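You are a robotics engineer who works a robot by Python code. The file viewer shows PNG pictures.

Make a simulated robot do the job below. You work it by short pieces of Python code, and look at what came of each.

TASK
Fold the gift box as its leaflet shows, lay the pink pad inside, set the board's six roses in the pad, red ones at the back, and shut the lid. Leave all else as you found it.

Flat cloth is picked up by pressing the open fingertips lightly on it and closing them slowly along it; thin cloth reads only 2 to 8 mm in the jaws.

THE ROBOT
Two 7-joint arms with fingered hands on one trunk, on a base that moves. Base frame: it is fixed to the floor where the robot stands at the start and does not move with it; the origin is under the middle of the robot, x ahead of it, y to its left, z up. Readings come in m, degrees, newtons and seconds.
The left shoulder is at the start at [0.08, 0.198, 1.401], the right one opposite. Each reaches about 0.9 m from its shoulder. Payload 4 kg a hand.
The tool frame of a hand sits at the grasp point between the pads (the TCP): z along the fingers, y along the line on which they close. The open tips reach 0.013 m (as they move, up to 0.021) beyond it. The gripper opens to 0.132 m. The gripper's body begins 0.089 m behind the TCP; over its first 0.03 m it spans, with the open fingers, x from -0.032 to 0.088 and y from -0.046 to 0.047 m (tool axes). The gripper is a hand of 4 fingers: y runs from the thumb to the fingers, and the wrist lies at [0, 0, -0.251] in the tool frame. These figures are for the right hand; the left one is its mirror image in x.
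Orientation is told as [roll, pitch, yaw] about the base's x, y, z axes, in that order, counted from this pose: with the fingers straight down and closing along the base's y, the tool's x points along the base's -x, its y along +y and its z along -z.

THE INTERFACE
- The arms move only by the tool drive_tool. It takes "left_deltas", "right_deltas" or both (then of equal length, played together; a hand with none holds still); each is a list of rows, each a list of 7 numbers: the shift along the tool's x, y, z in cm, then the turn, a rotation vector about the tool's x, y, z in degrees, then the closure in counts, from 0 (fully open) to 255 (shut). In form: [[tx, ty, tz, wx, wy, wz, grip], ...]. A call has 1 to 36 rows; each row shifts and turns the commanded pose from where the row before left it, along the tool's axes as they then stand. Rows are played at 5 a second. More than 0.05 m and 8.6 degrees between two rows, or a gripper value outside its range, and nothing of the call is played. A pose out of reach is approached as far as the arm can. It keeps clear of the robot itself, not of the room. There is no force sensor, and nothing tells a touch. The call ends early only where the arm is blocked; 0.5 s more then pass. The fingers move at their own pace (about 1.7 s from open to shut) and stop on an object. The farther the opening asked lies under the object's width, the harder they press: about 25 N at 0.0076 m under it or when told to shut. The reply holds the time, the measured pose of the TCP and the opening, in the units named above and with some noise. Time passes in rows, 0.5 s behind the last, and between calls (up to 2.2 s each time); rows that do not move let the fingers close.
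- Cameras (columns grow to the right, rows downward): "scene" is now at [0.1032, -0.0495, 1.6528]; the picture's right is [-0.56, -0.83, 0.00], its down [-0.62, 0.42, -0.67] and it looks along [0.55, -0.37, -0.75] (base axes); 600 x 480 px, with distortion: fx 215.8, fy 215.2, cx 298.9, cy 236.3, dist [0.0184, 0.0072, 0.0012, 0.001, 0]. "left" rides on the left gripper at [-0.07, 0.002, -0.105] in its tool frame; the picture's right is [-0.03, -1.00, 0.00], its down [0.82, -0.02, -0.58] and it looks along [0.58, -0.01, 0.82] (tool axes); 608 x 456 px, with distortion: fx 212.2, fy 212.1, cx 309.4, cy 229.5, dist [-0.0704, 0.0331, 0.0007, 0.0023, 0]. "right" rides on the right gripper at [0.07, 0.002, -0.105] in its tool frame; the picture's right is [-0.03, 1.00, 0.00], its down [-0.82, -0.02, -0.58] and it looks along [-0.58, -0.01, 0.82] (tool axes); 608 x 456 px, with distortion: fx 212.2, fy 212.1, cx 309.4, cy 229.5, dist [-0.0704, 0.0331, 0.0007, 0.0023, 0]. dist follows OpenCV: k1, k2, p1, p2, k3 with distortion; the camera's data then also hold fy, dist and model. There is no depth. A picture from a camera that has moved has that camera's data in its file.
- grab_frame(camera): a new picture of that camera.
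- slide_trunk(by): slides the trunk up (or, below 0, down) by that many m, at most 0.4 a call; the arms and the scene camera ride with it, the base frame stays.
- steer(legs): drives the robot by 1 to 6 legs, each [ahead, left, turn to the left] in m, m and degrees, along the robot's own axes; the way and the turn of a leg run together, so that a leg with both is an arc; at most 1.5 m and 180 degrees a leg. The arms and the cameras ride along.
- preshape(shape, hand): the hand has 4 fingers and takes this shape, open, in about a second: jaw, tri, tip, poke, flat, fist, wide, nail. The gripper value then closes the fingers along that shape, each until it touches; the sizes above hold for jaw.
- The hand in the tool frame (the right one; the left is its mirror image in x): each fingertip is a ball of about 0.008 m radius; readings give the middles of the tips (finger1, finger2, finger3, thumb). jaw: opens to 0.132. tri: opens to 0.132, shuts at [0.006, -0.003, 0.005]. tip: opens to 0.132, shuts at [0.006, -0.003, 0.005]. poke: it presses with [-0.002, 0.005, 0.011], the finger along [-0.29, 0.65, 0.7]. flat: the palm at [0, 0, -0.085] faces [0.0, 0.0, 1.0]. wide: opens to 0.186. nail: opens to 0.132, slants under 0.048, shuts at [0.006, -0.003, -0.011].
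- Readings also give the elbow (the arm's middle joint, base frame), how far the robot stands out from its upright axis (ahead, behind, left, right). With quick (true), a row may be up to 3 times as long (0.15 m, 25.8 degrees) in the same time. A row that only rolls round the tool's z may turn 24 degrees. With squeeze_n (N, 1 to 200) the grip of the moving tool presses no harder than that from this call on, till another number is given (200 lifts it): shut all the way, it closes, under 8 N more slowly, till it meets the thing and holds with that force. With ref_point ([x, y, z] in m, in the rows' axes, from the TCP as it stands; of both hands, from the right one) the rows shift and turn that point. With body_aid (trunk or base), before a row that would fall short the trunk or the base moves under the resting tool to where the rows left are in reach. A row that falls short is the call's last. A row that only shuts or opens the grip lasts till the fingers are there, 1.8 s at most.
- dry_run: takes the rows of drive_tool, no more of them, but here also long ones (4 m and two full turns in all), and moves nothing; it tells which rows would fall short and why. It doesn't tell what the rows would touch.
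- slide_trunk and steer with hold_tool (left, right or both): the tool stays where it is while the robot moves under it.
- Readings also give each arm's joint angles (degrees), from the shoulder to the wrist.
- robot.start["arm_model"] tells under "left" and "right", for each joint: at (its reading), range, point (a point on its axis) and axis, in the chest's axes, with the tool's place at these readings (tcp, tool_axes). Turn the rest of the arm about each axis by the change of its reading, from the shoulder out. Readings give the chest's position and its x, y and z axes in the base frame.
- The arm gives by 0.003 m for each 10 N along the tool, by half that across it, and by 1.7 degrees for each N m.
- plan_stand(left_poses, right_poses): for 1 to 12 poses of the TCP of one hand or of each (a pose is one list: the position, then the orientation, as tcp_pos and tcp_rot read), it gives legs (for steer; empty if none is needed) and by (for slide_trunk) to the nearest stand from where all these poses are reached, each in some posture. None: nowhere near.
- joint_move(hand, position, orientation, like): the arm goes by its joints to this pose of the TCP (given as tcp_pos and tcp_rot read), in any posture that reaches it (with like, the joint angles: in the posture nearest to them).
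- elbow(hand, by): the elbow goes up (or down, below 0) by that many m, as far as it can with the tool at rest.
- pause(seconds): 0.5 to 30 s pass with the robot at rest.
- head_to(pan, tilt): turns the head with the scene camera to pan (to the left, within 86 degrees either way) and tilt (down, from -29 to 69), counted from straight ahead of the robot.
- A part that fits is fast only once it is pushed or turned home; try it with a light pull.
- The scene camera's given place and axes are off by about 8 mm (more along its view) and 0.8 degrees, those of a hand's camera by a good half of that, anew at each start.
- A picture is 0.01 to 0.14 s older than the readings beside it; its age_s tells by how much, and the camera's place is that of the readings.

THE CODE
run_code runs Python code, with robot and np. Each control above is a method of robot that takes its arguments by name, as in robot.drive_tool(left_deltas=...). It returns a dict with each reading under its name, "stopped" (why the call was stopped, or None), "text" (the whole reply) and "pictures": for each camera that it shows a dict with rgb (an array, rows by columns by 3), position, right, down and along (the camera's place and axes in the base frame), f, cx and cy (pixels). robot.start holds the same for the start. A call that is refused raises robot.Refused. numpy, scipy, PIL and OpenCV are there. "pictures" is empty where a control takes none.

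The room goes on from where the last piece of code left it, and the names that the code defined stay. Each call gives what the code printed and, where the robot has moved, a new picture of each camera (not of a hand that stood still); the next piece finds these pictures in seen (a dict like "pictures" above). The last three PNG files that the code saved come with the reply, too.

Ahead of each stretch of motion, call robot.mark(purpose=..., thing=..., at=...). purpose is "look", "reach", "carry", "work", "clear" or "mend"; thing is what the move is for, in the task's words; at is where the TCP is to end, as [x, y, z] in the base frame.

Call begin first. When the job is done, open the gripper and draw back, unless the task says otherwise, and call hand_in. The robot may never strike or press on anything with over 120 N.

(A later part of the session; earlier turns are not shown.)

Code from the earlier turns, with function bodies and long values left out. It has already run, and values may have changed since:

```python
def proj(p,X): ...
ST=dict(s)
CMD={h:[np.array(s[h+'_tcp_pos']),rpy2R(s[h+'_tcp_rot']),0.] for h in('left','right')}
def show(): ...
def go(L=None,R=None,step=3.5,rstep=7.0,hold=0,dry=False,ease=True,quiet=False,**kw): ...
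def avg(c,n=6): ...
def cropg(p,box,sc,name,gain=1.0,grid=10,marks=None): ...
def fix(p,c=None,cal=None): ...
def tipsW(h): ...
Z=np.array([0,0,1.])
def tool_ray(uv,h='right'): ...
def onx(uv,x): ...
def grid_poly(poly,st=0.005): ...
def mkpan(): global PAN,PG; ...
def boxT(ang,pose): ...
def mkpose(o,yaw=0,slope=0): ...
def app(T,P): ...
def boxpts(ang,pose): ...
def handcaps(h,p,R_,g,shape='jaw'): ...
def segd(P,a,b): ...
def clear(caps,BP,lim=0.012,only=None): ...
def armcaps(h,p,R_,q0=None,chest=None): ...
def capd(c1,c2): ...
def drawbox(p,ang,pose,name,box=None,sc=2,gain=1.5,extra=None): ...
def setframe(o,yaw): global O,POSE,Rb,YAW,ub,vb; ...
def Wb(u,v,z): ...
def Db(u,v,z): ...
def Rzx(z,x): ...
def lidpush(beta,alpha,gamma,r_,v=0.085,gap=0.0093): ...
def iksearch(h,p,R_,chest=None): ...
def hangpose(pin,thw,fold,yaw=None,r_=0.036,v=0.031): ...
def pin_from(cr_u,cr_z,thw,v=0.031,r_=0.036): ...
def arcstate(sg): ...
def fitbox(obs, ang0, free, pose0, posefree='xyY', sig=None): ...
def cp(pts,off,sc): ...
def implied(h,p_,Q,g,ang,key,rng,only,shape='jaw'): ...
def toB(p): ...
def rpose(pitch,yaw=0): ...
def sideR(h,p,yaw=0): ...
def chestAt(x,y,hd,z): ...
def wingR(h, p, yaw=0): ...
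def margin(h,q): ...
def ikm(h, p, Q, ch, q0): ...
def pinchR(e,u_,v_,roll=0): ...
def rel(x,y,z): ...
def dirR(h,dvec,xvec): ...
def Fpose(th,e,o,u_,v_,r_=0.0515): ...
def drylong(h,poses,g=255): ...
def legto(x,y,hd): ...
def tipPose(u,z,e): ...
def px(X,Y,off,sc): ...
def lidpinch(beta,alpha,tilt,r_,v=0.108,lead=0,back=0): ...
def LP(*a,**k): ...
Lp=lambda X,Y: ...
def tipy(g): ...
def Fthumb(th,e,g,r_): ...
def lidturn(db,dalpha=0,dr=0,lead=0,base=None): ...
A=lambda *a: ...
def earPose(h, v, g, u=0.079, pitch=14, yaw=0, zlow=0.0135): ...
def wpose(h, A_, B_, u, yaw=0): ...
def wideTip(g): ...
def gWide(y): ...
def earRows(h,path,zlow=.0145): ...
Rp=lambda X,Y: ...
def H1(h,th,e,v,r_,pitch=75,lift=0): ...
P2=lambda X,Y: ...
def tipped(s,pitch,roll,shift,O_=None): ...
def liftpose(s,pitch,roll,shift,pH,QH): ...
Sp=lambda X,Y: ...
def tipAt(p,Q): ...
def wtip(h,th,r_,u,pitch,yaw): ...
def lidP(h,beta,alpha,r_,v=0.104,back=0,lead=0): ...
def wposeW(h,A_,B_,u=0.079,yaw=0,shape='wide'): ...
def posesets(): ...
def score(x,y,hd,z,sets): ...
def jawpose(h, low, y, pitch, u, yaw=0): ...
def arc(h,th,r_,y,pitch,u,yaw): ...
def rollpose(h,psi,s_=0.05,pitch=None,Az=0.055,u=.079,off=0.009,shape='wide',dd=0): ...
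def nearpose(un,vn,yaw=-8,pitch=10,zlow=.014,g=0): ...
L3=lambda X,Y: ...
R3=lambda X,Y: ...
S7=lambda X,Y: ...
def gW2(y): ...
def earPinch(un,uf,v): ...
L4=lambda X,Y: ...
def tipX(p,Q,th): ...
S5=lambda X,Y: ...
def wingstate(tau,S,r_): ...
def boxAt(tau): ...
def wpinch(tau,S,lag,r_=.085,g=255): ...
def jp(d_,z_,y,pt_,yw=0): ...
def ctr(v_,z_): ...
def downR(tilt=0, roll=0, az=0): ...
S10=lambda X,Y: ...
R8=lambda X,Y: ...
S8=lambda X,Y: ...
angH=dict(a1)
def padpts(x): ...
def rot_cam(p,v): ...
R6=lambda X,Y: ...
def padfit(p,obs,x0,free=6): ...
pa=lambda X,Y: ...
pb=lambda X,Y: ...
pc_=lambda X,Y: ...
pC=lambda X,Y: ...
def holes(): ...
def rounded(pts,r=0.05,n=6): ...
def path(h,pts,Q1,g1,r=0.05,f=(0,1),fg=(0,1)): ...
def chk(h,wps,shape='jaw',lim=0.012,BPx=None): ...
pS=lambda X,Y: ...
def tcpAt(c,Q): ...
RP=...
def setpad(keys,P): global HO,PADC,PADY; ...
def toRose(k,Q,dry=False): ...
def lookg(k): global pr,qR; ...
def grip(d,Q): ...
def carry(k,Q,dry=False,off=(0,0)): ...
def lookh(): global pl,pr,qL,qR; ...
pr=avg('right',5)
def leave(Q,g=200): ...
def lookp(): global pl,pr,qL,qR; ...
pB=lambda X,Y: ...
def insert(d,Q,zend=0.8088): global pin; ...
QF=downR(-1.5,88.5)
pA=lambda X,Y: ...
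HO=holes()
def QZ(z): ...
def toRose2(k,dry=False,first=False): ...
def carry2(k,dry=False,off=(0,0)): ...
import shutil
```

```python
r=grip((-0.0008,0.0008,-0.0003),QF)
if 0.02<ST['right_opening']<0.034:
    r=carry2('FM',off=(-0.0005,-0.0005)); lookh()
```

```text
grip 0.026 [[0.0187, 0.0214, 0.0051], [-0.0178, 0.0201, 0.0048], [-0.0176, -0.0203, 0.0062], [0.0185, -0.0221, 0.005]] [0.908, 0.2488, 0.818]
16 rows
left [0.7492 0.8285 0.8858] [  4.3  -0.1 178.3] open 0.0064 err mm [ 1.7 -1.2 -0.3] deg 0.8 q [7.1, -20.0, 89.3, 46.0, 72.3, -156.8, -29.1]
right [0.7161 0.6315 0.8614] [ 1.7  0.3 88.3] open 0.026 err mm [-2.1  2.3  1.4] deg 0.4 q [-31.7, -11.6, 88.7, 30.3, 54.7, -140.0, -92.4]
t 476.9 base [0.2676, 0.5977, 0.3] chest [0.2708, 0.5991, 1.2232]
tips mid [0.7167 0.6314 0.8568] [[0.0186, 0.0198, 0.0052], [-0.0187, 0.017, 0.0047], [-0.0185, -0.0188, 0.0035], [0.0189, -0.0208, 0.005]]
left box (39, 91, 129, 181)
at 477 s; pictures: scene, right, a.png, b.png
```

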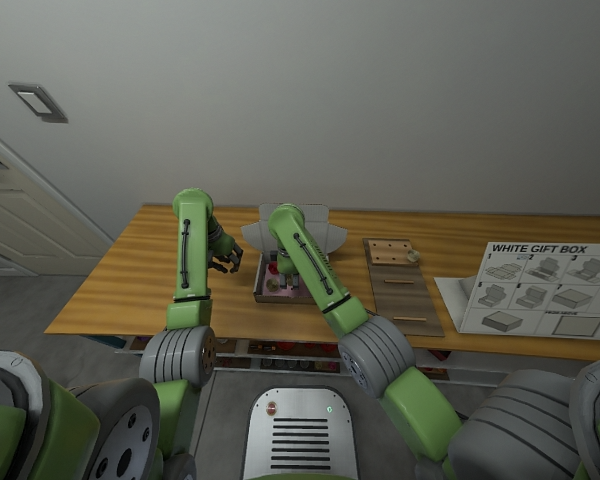

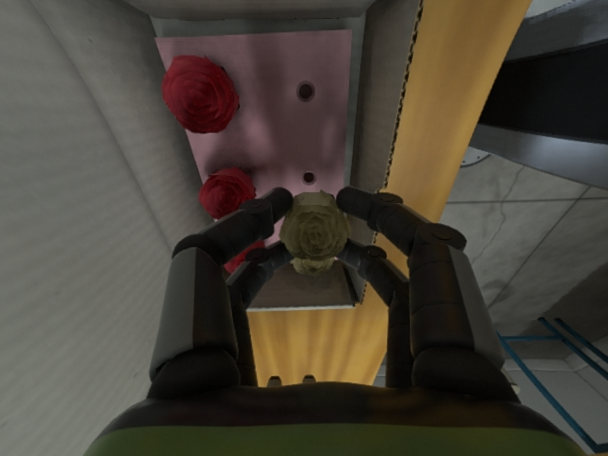

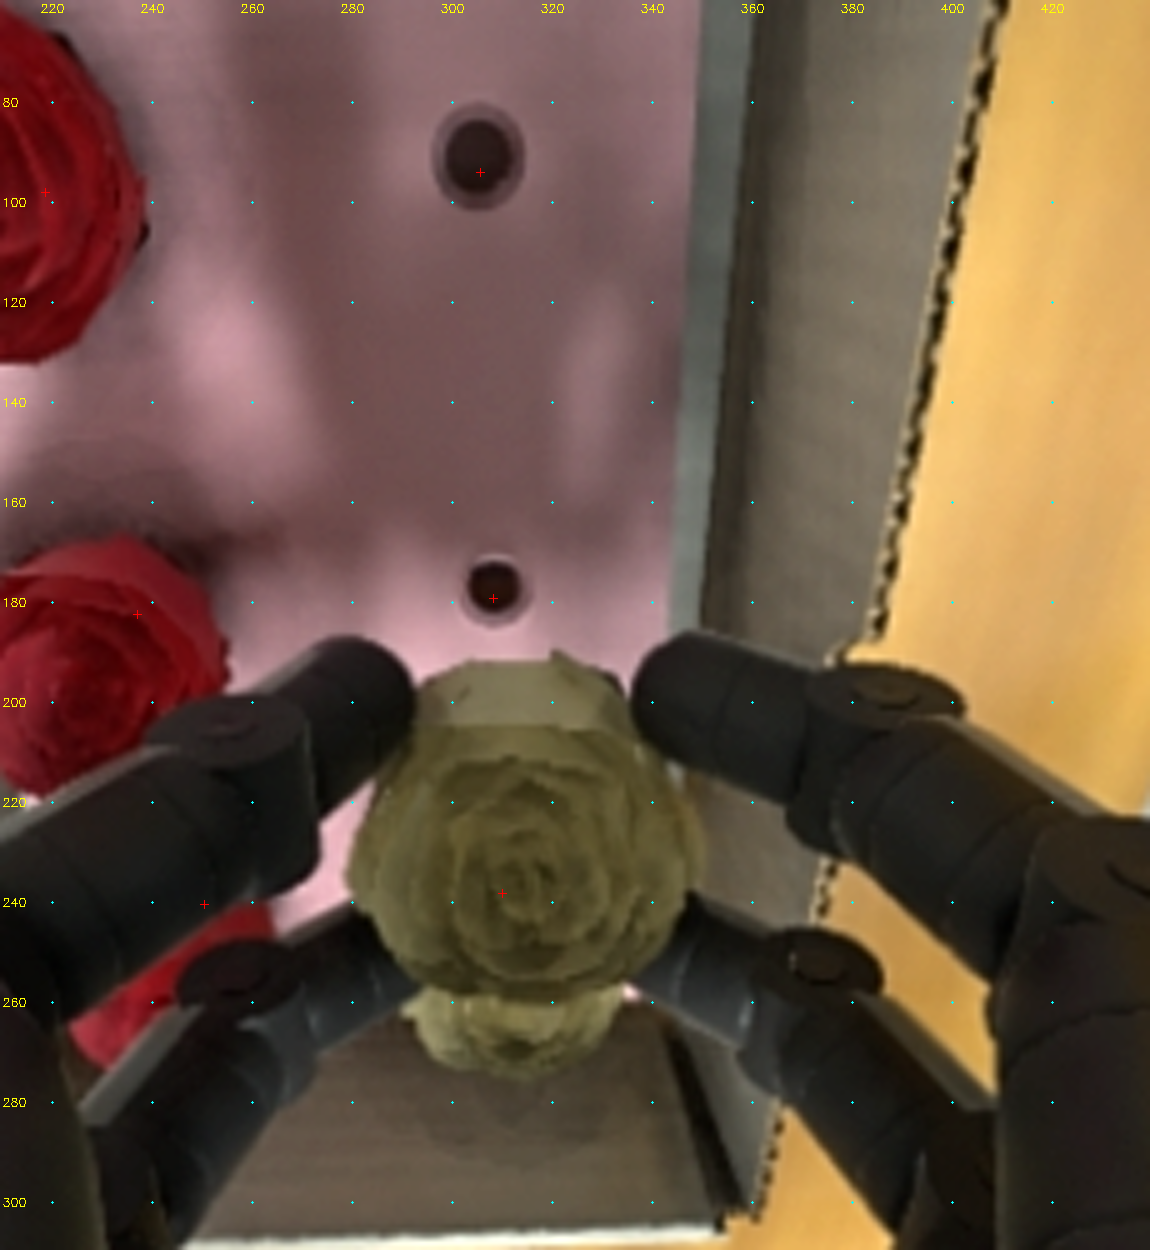

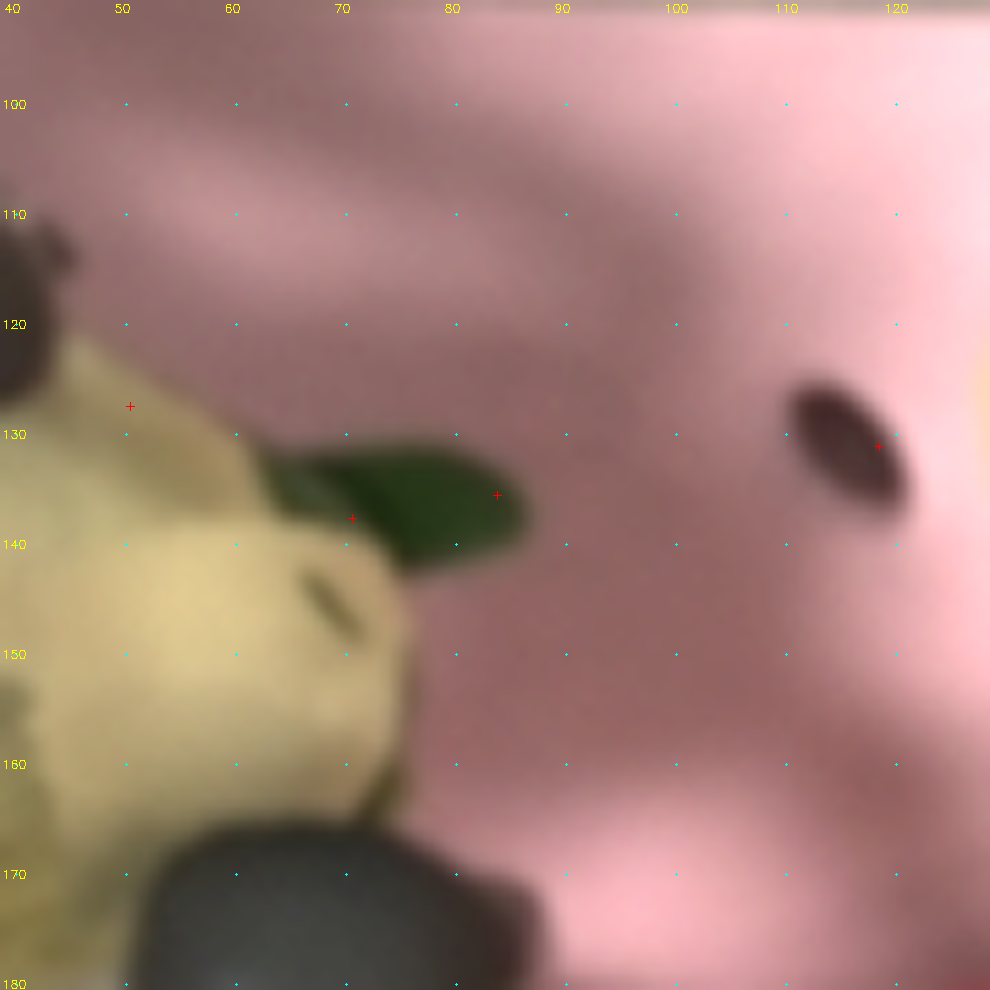

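```python
r=insert((0.0012,-0.0027),QF); lookp()
```

```text
err [ 0.4 -0.3 -0.3] tips [0.7198 0.6259 0.813 ] [[0.0186, 0.0198, 0.0052], [-0.018, 0.0197, 0.0055], [-0.0184, -0.0193, 0.0051], [0.0189, -0.0208, 0.005]]
pressed err [ 0.7 -1.2  3.9] [0.7201, 0.6253, 0.8127] [[0.0186, 0.0198, 0.0052], [-0.018, 0.0197, 0.0055], [-0.018, -0.019, 0.0046], [0.018, -0.0199, 0.0047]]
at 480 s; pictures: scene, right, a.png, b.png
```

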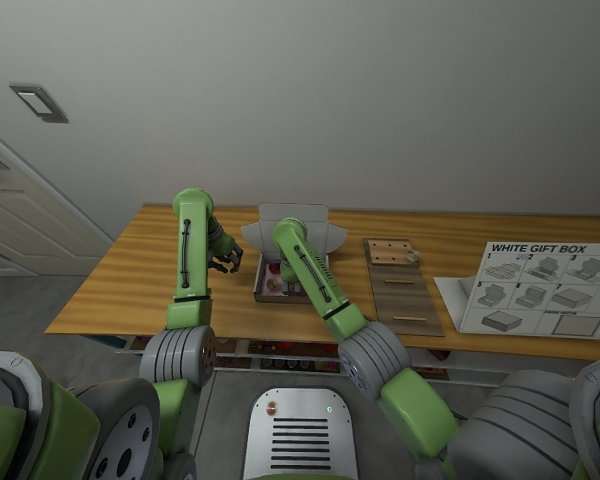

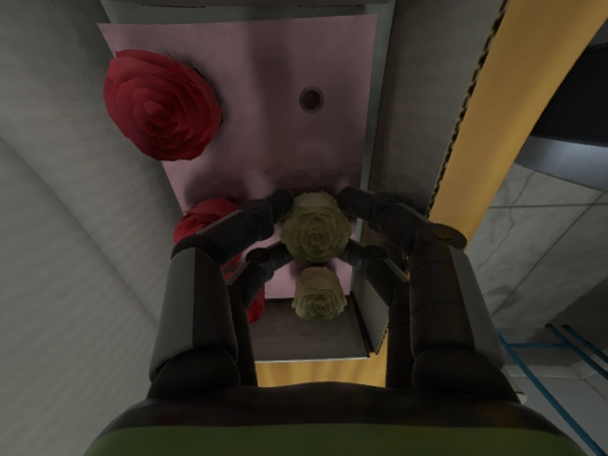

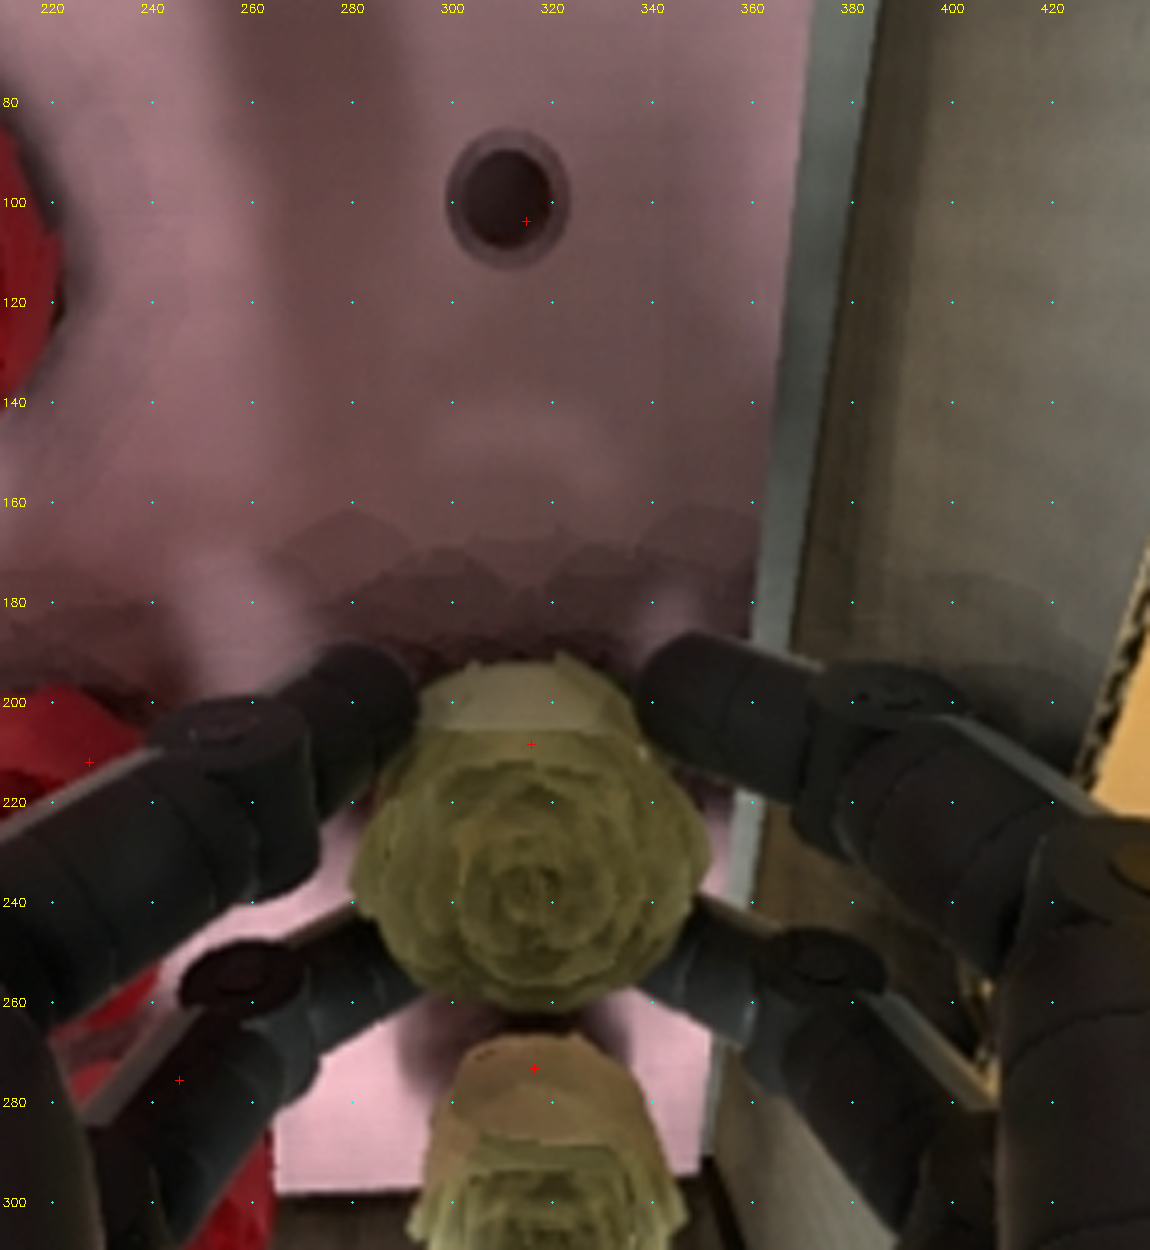

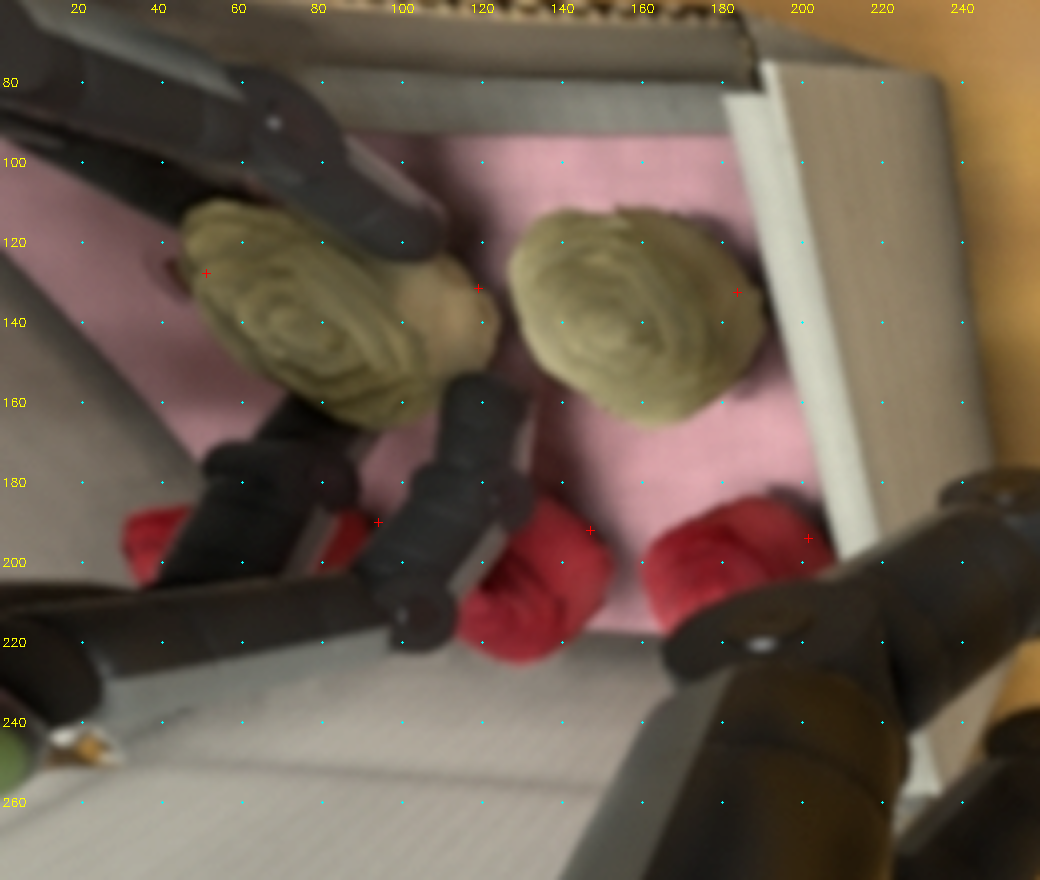

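```python
r=leave(QF,206); lookp(); shutil.copy('a.png','c.png')
EB=A(0.0008,0.0,0.0)
pg=tcpAt(RP['FR'],QF)-EB; p=CMD['right'][0]
w=path('right',[(p[0]+0.008,p[1]-0.01,0.885),(0.765,0.40,0.888),(0.846,0.27,0.888),np.r_[pg[:2],0.882],pg],QF,192,r=[0.025,0.08,0.05,0.035])
w=[(a,QZ(a[2]) if a[1]>0.36 else QF,c,4.5 if a[2]>0.87 else 2.2) for a,b,c in w]
chk('right',w,'jaw',0.008)
robot.mark(purpose='reach',thing='cream rose',at=[float(x) for x in pg]); r=go(R=w,step=4.5); lookg('FR'); print(ST['right_elbow'])
```

```text
15 rows
left [0.7493 0.8266 0.8865] [  4.   -0.2 178.2] open 0.0064 err mm [ 1.8 -3.1  0.4] deg 1.1 q [7.1, -20.3, 89.6, 45.8, 71.6, -156.1, -29.8]
right [0.8416 0.1897 0.8194] [ 1.7  0.1 88.6] open 0.0465 err mm [0.9 0.4 1.4] deg 0.2 q [22.9, 22.8, 45.2, 34.6, 47.0, -131.1, -153.9]
t 486.4 base [0.2676, 0.5977, 0.3] chest [0.273, 0.5975, 1.2229]
tips mid [0.8416 0.1894 0.8142] rose [0.8414 0.1893 0.813 ]
[0.5642, 0.3095, 1.0393]
at 486 s; pictures: scene, right, b.png, c.png, a.png
```

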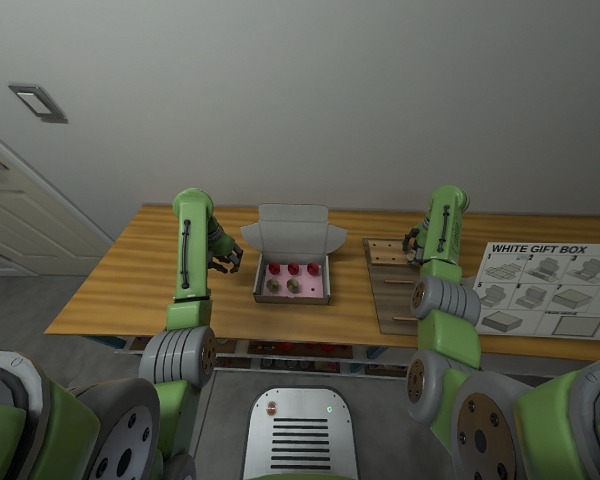

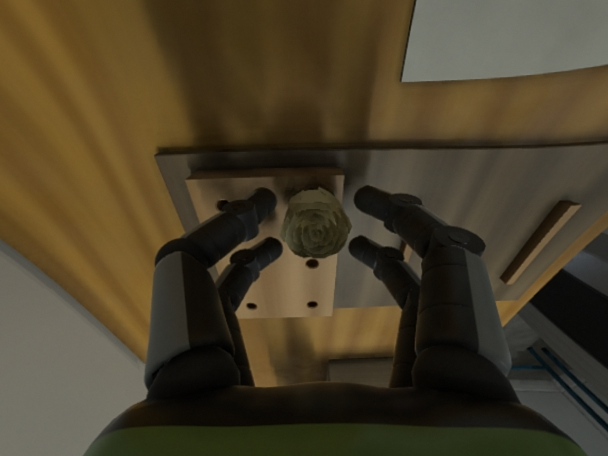

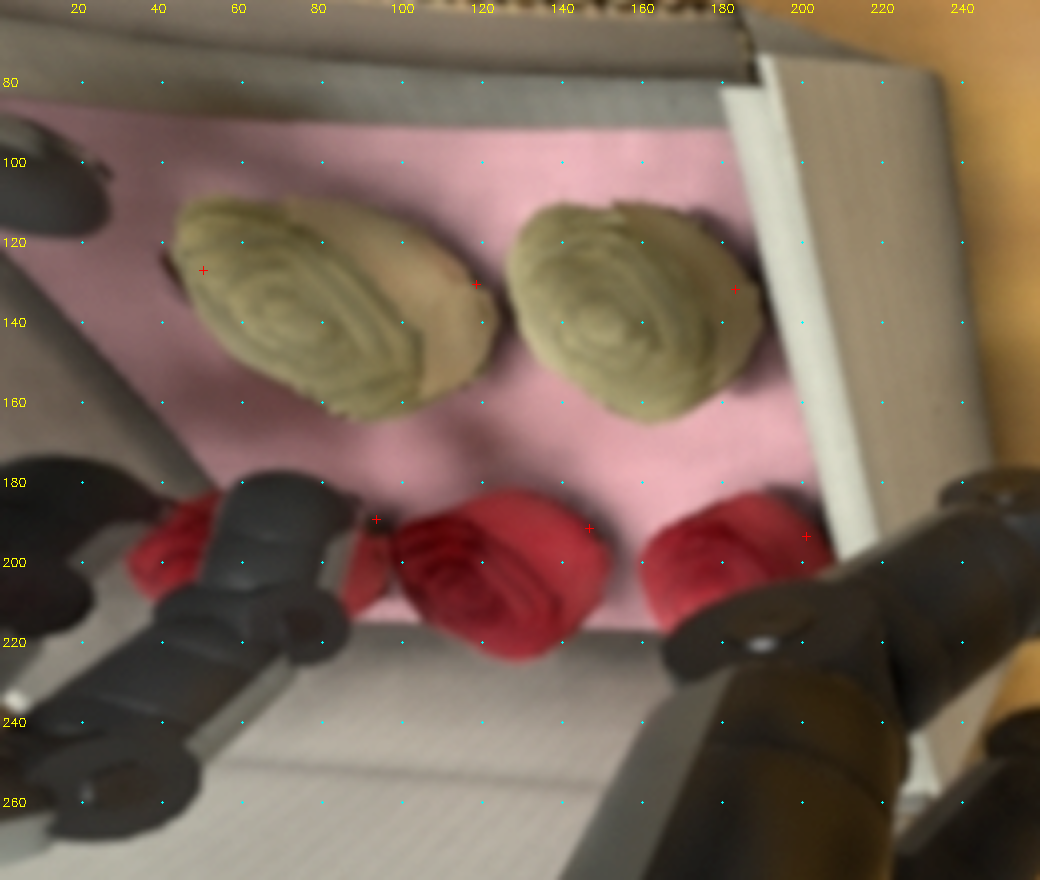

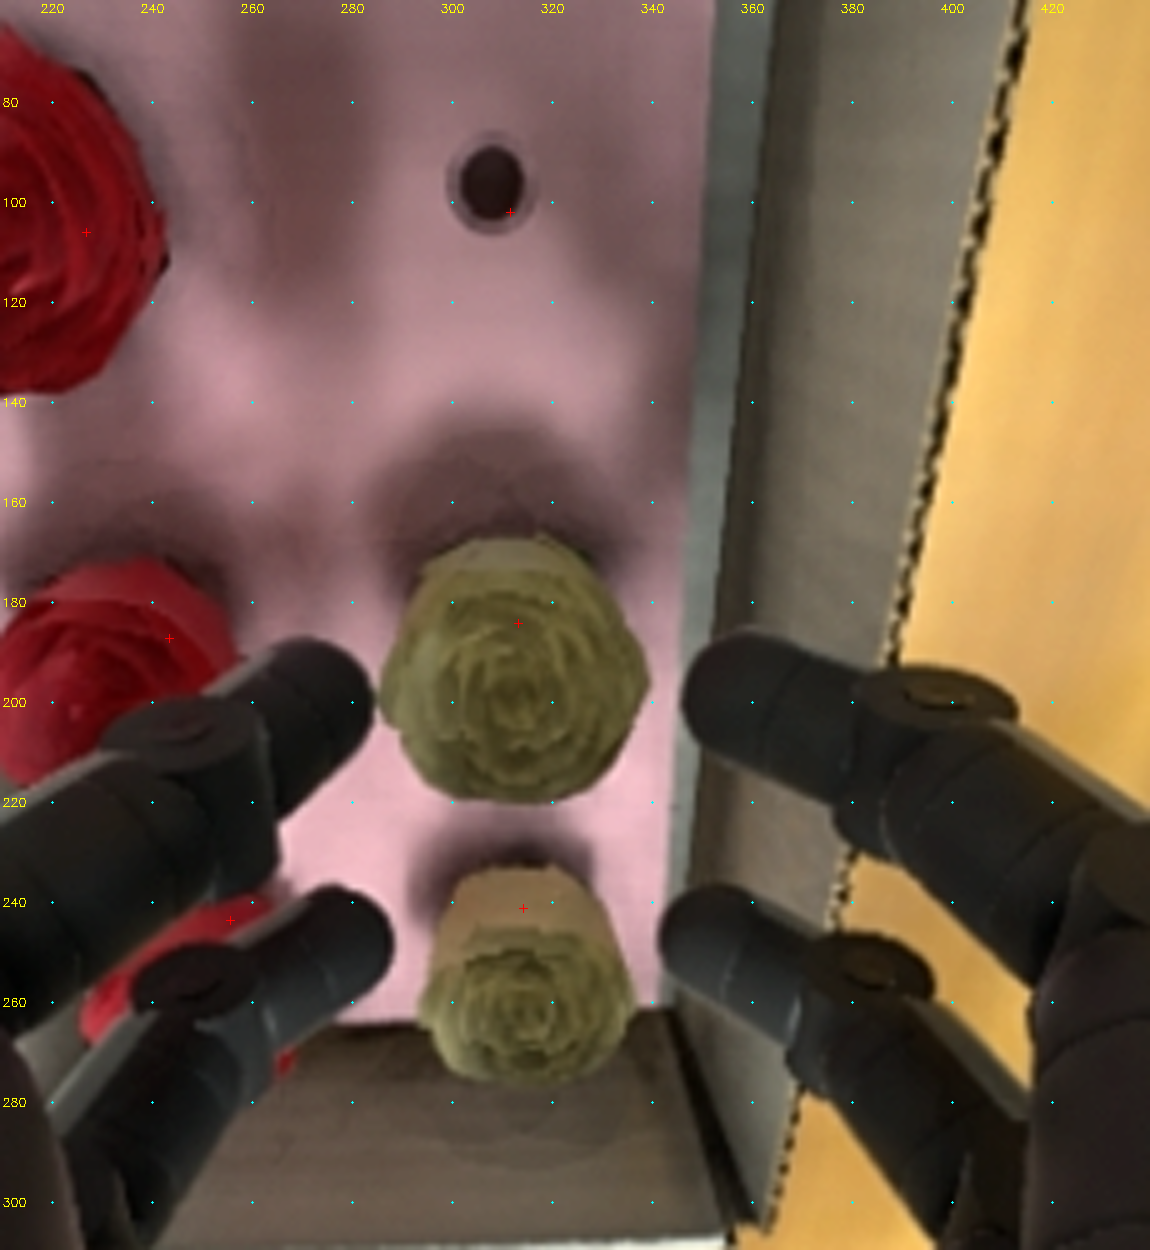

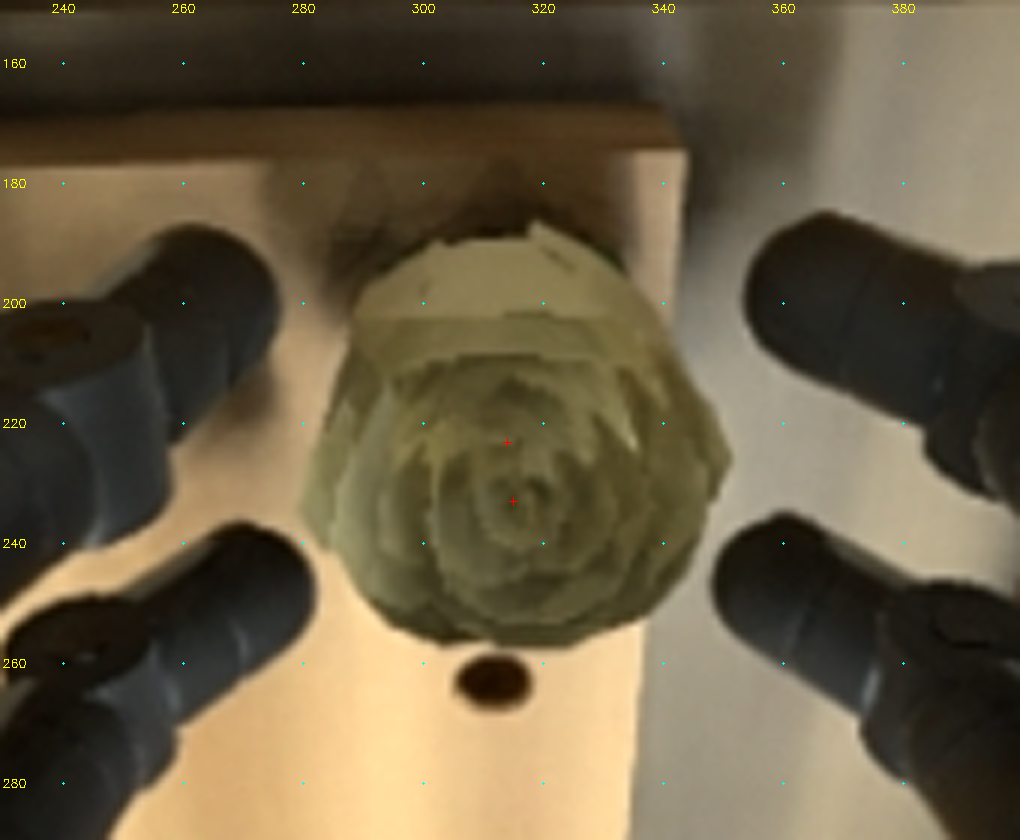

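```python
HO['FR']=A(0.7198,0.5578,0.7845)
r=grip((-0.0004,0.0,-0.001),QF)
if 0.02<ST['right_opening']<0.034:
    p=CMD['right'][0].copy(); t1=tcpAt(np.r_[HO['FR'][:2]+(0,0.0005),0.855],QF)
    w=path('right',[np.r_[p[:2],0.885],(0.842,0.27,0.898),(0.77,0.39,0.902),(t1[0]+0.008,t1[1]-0.015,0.90),t1+A(0,0,0.025),t1],QF,255,r=[0.03,0.05,0.08,0.04,0.02])
    w=[(p+0.004*Z,QF,255,0.6),(p+0.024*Z,QF,255,1.3)]+[(a,downR(-1.5+7.5*np.clip((a[2]-0.862)/0.04,0,1)*np.clip((a[1]-0.26)/0.1,0,1),88.5),c,4.4 if a[2]>0.88 else 2.6) for a,b,c in w]
    chk('right',w,'jaw',0.008)
    robot.mark(purpose='carry',thing='cream rose',at=[float(t1[0]),float(t1[1]),0.814]); r=go(R=w,step=4.2)
    pr=avg('right',6); pl=avg('left',6); qR=fix(pr); qL=fix(pl); T_=tipsW('right').mean(0); print('tips mid',T_.round(4),ST['right_fingertips'])
    cropg(pr,(210,60,440,310),5,'a.png',1.8,20,marks=proj(qR,np.array([HO['FR']])))
    cropg(pl,(0,90,90,180),11,'b.png',1.8,10,marks=proj(qL,np.array([T_-0.038*Z,T_-0.028*Z,HO['FR']])))
```

```text
grip 0.027 [[0.0181, 0.0221, 0.0049], [-0.0186, 0.0191, 0.005], [-0.0176, -0.0199, 0.0051], [0.0188, -0.0218, 0.006]] [0.8414, 0.1889, 0.817]
15 rows
left [0.75   0.828  0.8856] [  4.1  -0.3 178.2] open 0.0064 err mm [ 2.5 -1.7 -0.5] deg 1.0 q [7.1, -20.6, 92.0, 43.4, 70.5, -154.9, -30.9]
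right [0.7185 0.5593 0.8601] [ 1.8  0.4 88.3] open 0.0267 err mm [-1.4  1.   0.1] deg 0.5 q [-22.9, -20.5, 90.7, 40.3, 59.8, -146.9, -96.0]
t 491.3 base [0.2676, 0.5977, 0.3] chest [0.2708, 0.5979, 1.2197]
tips mid [0.7182 0.559  0.8561] [[0.0177, 0.0176, 0.0039], [-0.0178, 0.0184, 0.0041], [-0.0176, -0.0157, 0.0039], [0.0189, -0.0198, 0.0043]]
at 491 s; pictures: scene, right, a.png, b.png
```

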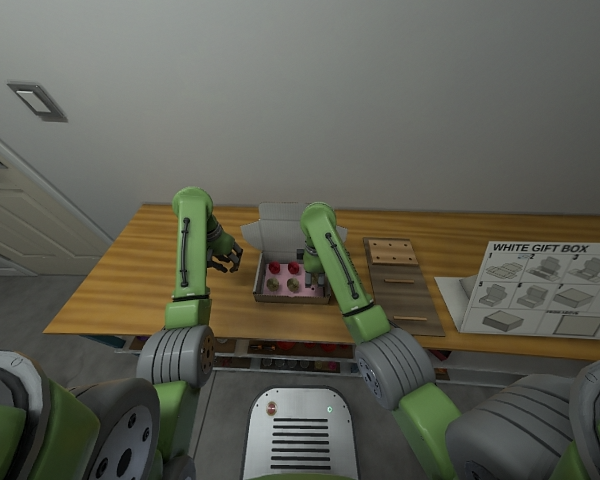

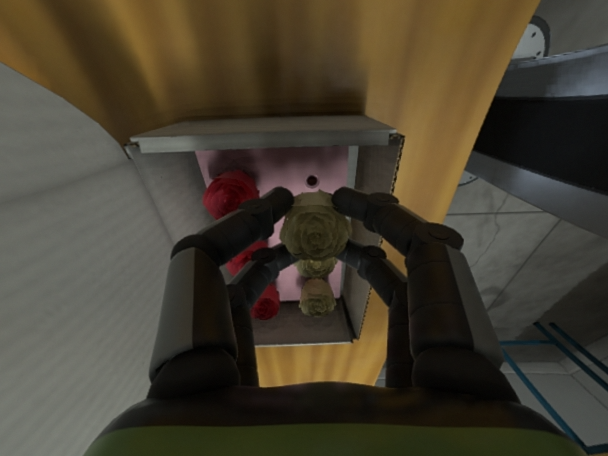

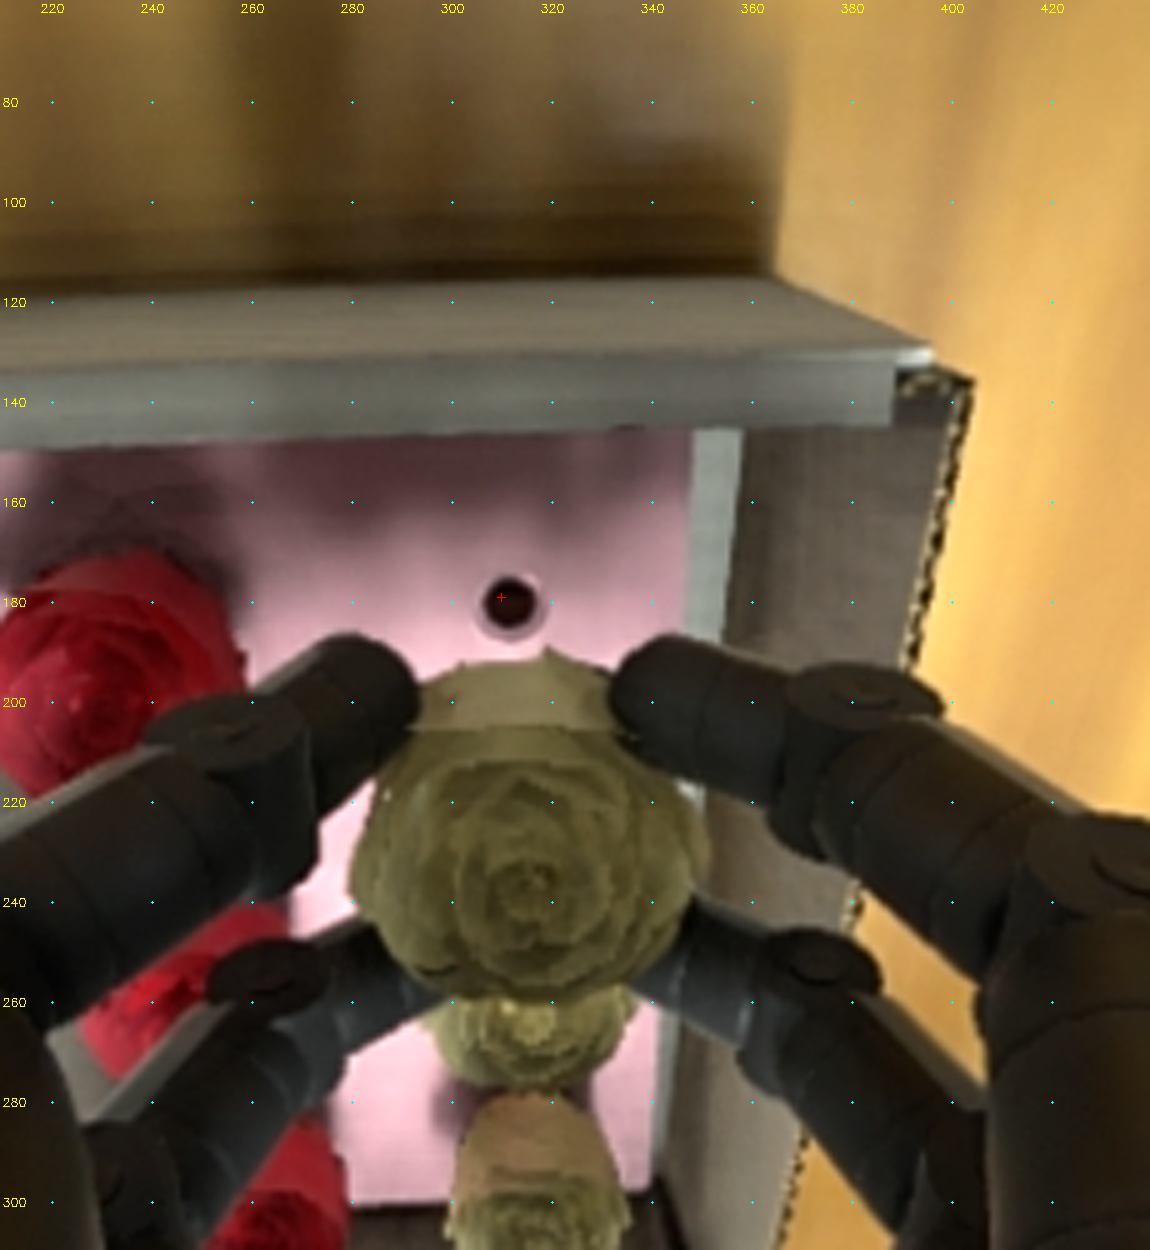

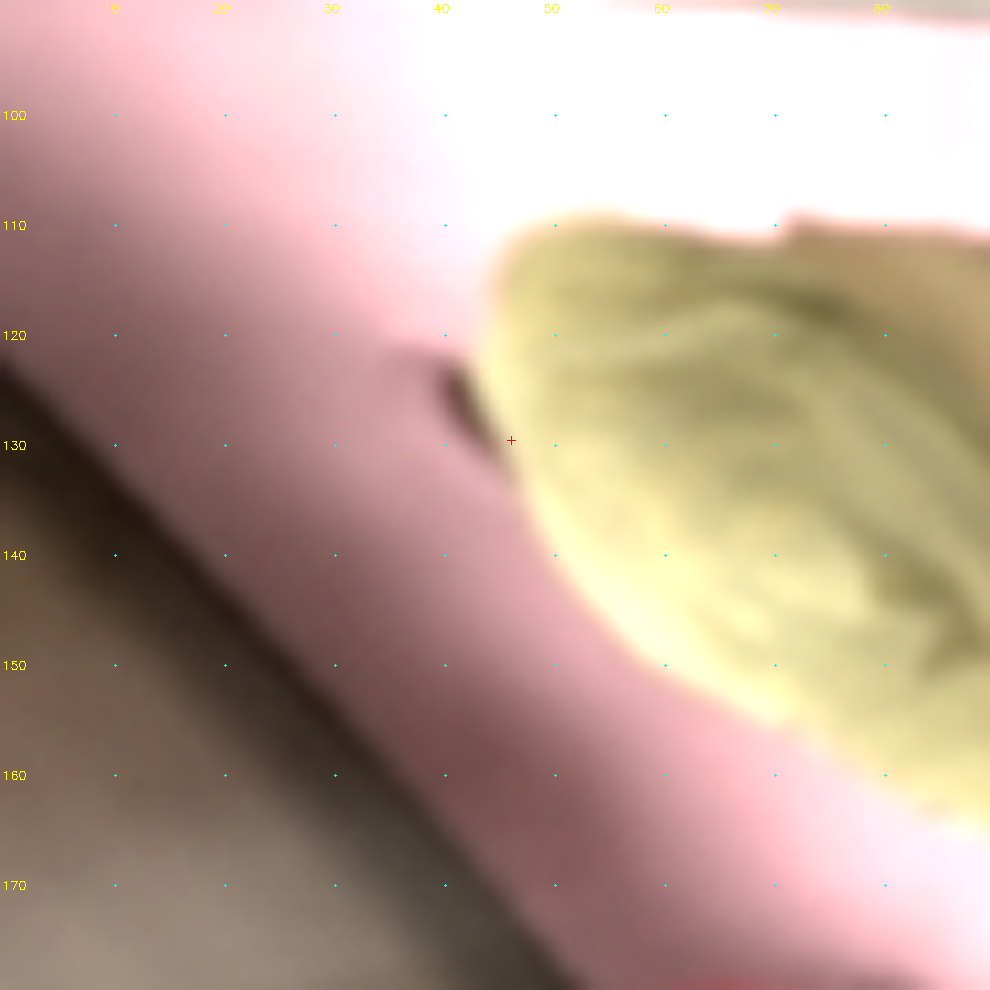

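```python
r=insert((-0.0018,0.0015),QF); lookp()
```

```text
err [-0.   0.1 -0.4] tips [0.7181 0.5595 0.814 ] [[0.0181, 0.0165, 0.0041], [-0.0178, 0.0184, 0.0041], [-0.0176, -0.0157, 0.0039], [0.0189, -0.0198, 0.0043]]
pressed err [-1.  -0.5  2.2] [0.7171, 0.5593, 0.811] [[0.0181, 0.0165, 0.0041], [-0.0178, 0.0184, 0.0041], [-0.0176, -0.0157, 0.0039], [0.0189, -0.0198, 0.0043]]
at 495 s; pictures: scene, right, a.png, b.png
```

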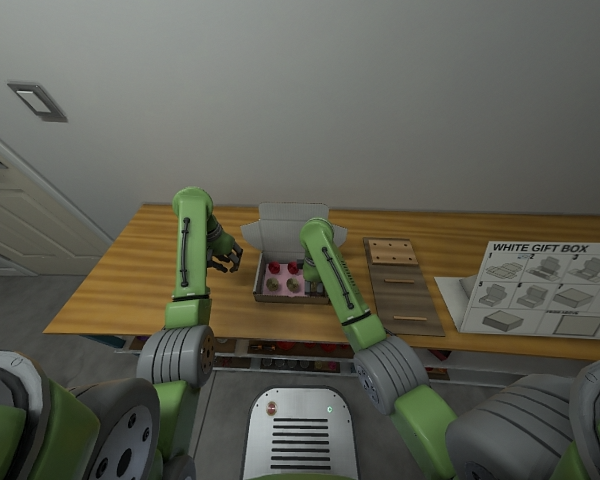

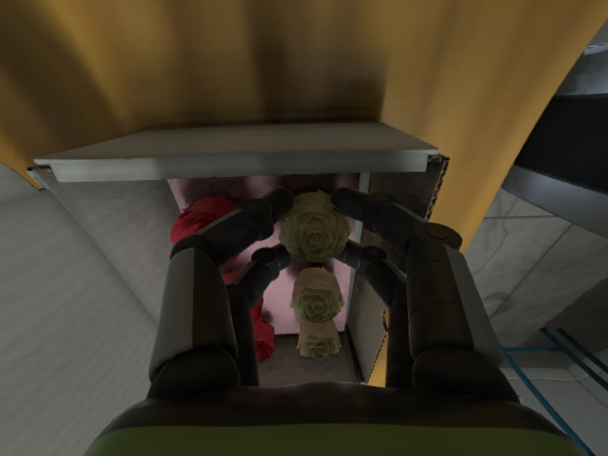

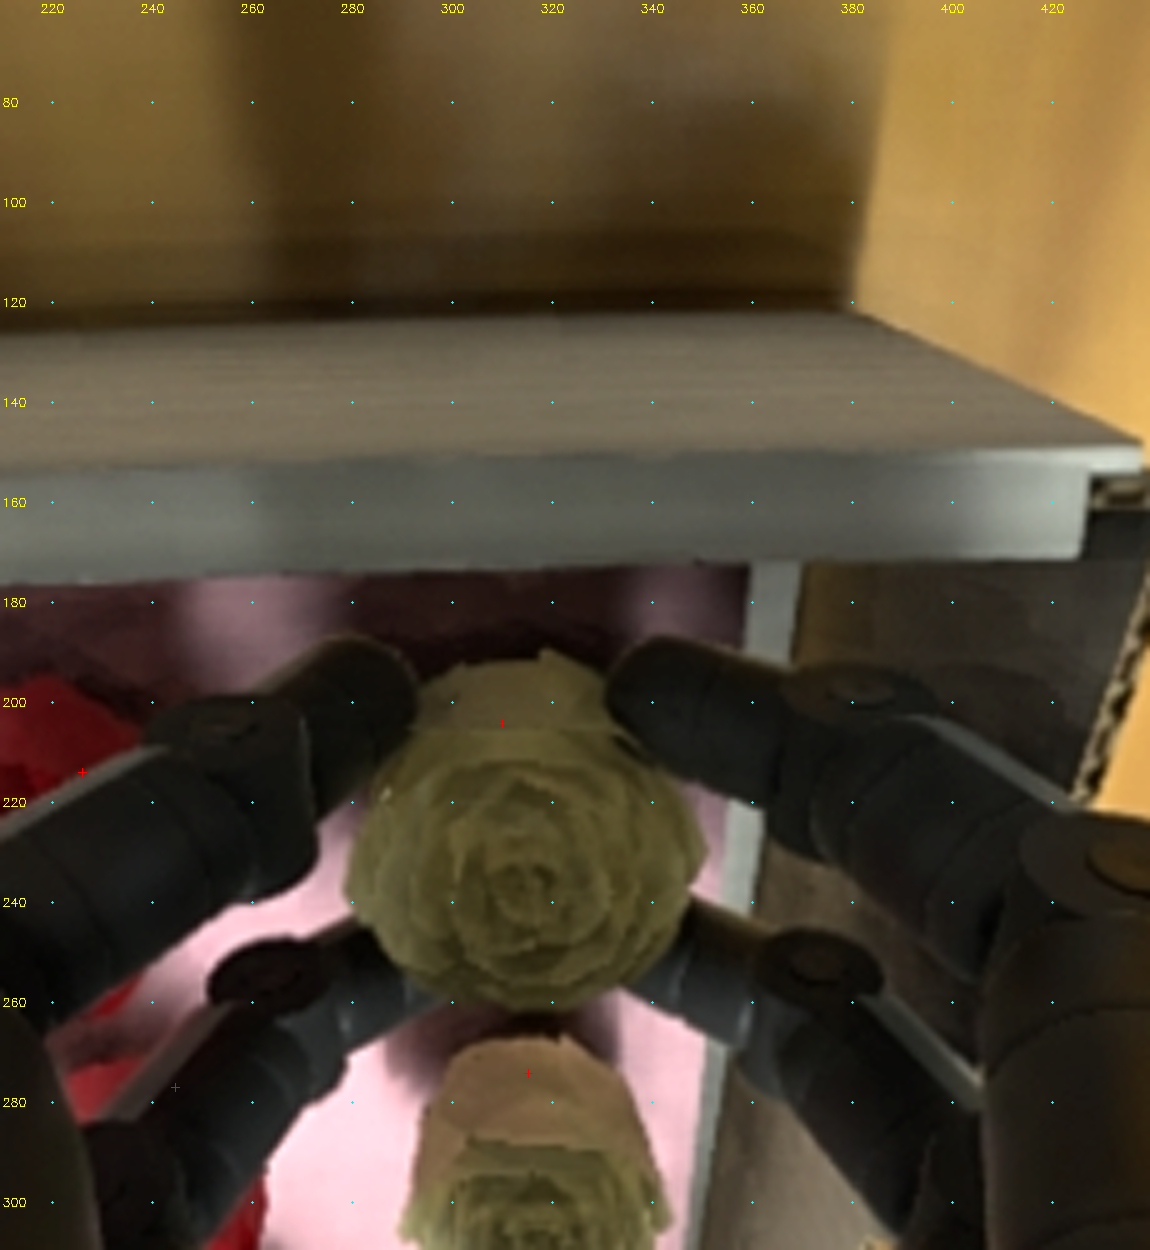

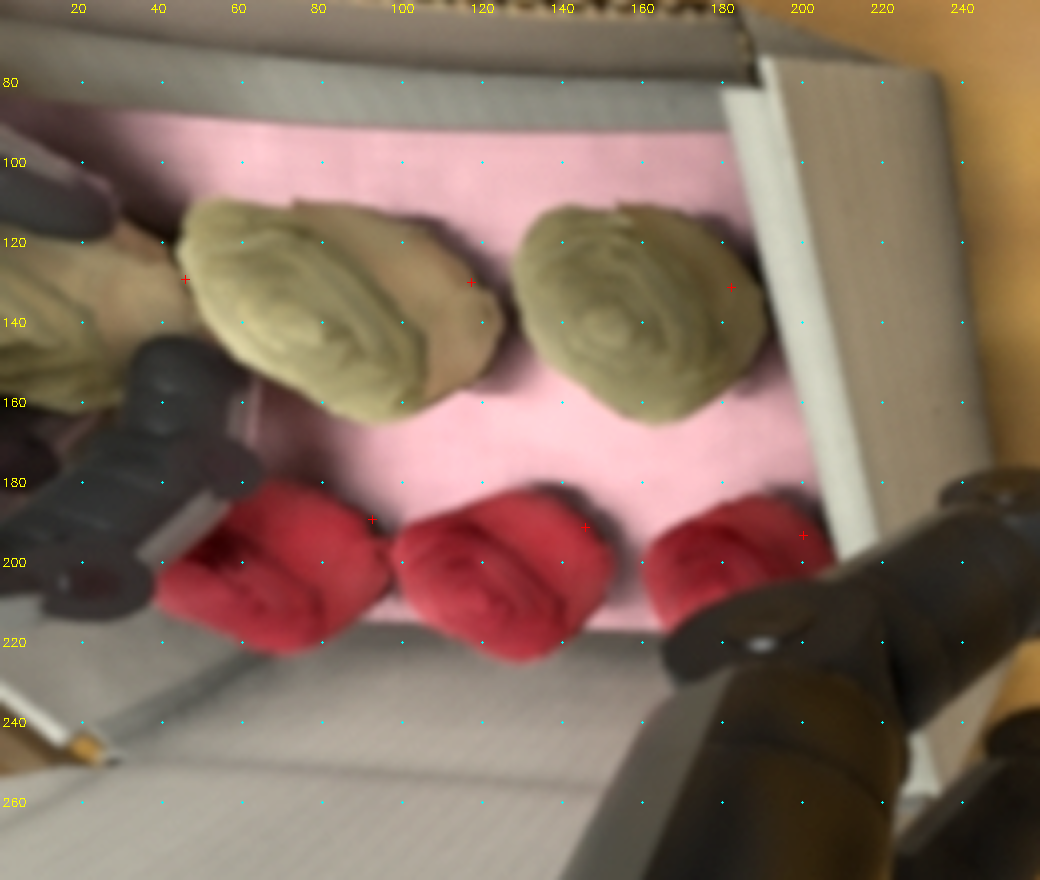

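```python
r=leave(QF,206); show()
pr=avg('right',8); pl=avg('left',8); ps=avg('scene',8); qR=fix(pr); qL=fix(pl); qS=fix(ps)
cropg(pr,(100,90,440,370),3,'a.png',1.8,20); drawbox(ps,angH,POSE,'b.png',(230,190,360,320),8,1.3); drawbox(pl,angH,POSE,'c.png',(0,20,300,360),3,1.3)
```

```text
left [0.7503 0.828  0.8855] [  4.1  -0.2 178.3] open 0.0064 err mm [ 2.8 -1.7 -0.6] deg 1.0 q [7.1, -20.6, 92.3, 43.0, 70.7, -155.1, -30.7]
right [0.718  0.5595 0.8619] [ 1.7  0.3 88.3] open 0.0354 err mm [-0.1 -0.3 -0.1] deg 0.4 q [-23.2, -20.7, 89.9, 42.4, 61.6, -149.2, -93.9]
t 496.5 base [0.2676, 0.5977, 0.3] chest [0.27, 0.5973, 1.2172]
at 497 s; pictures: scene, right, a.png, b.png, c.png
```

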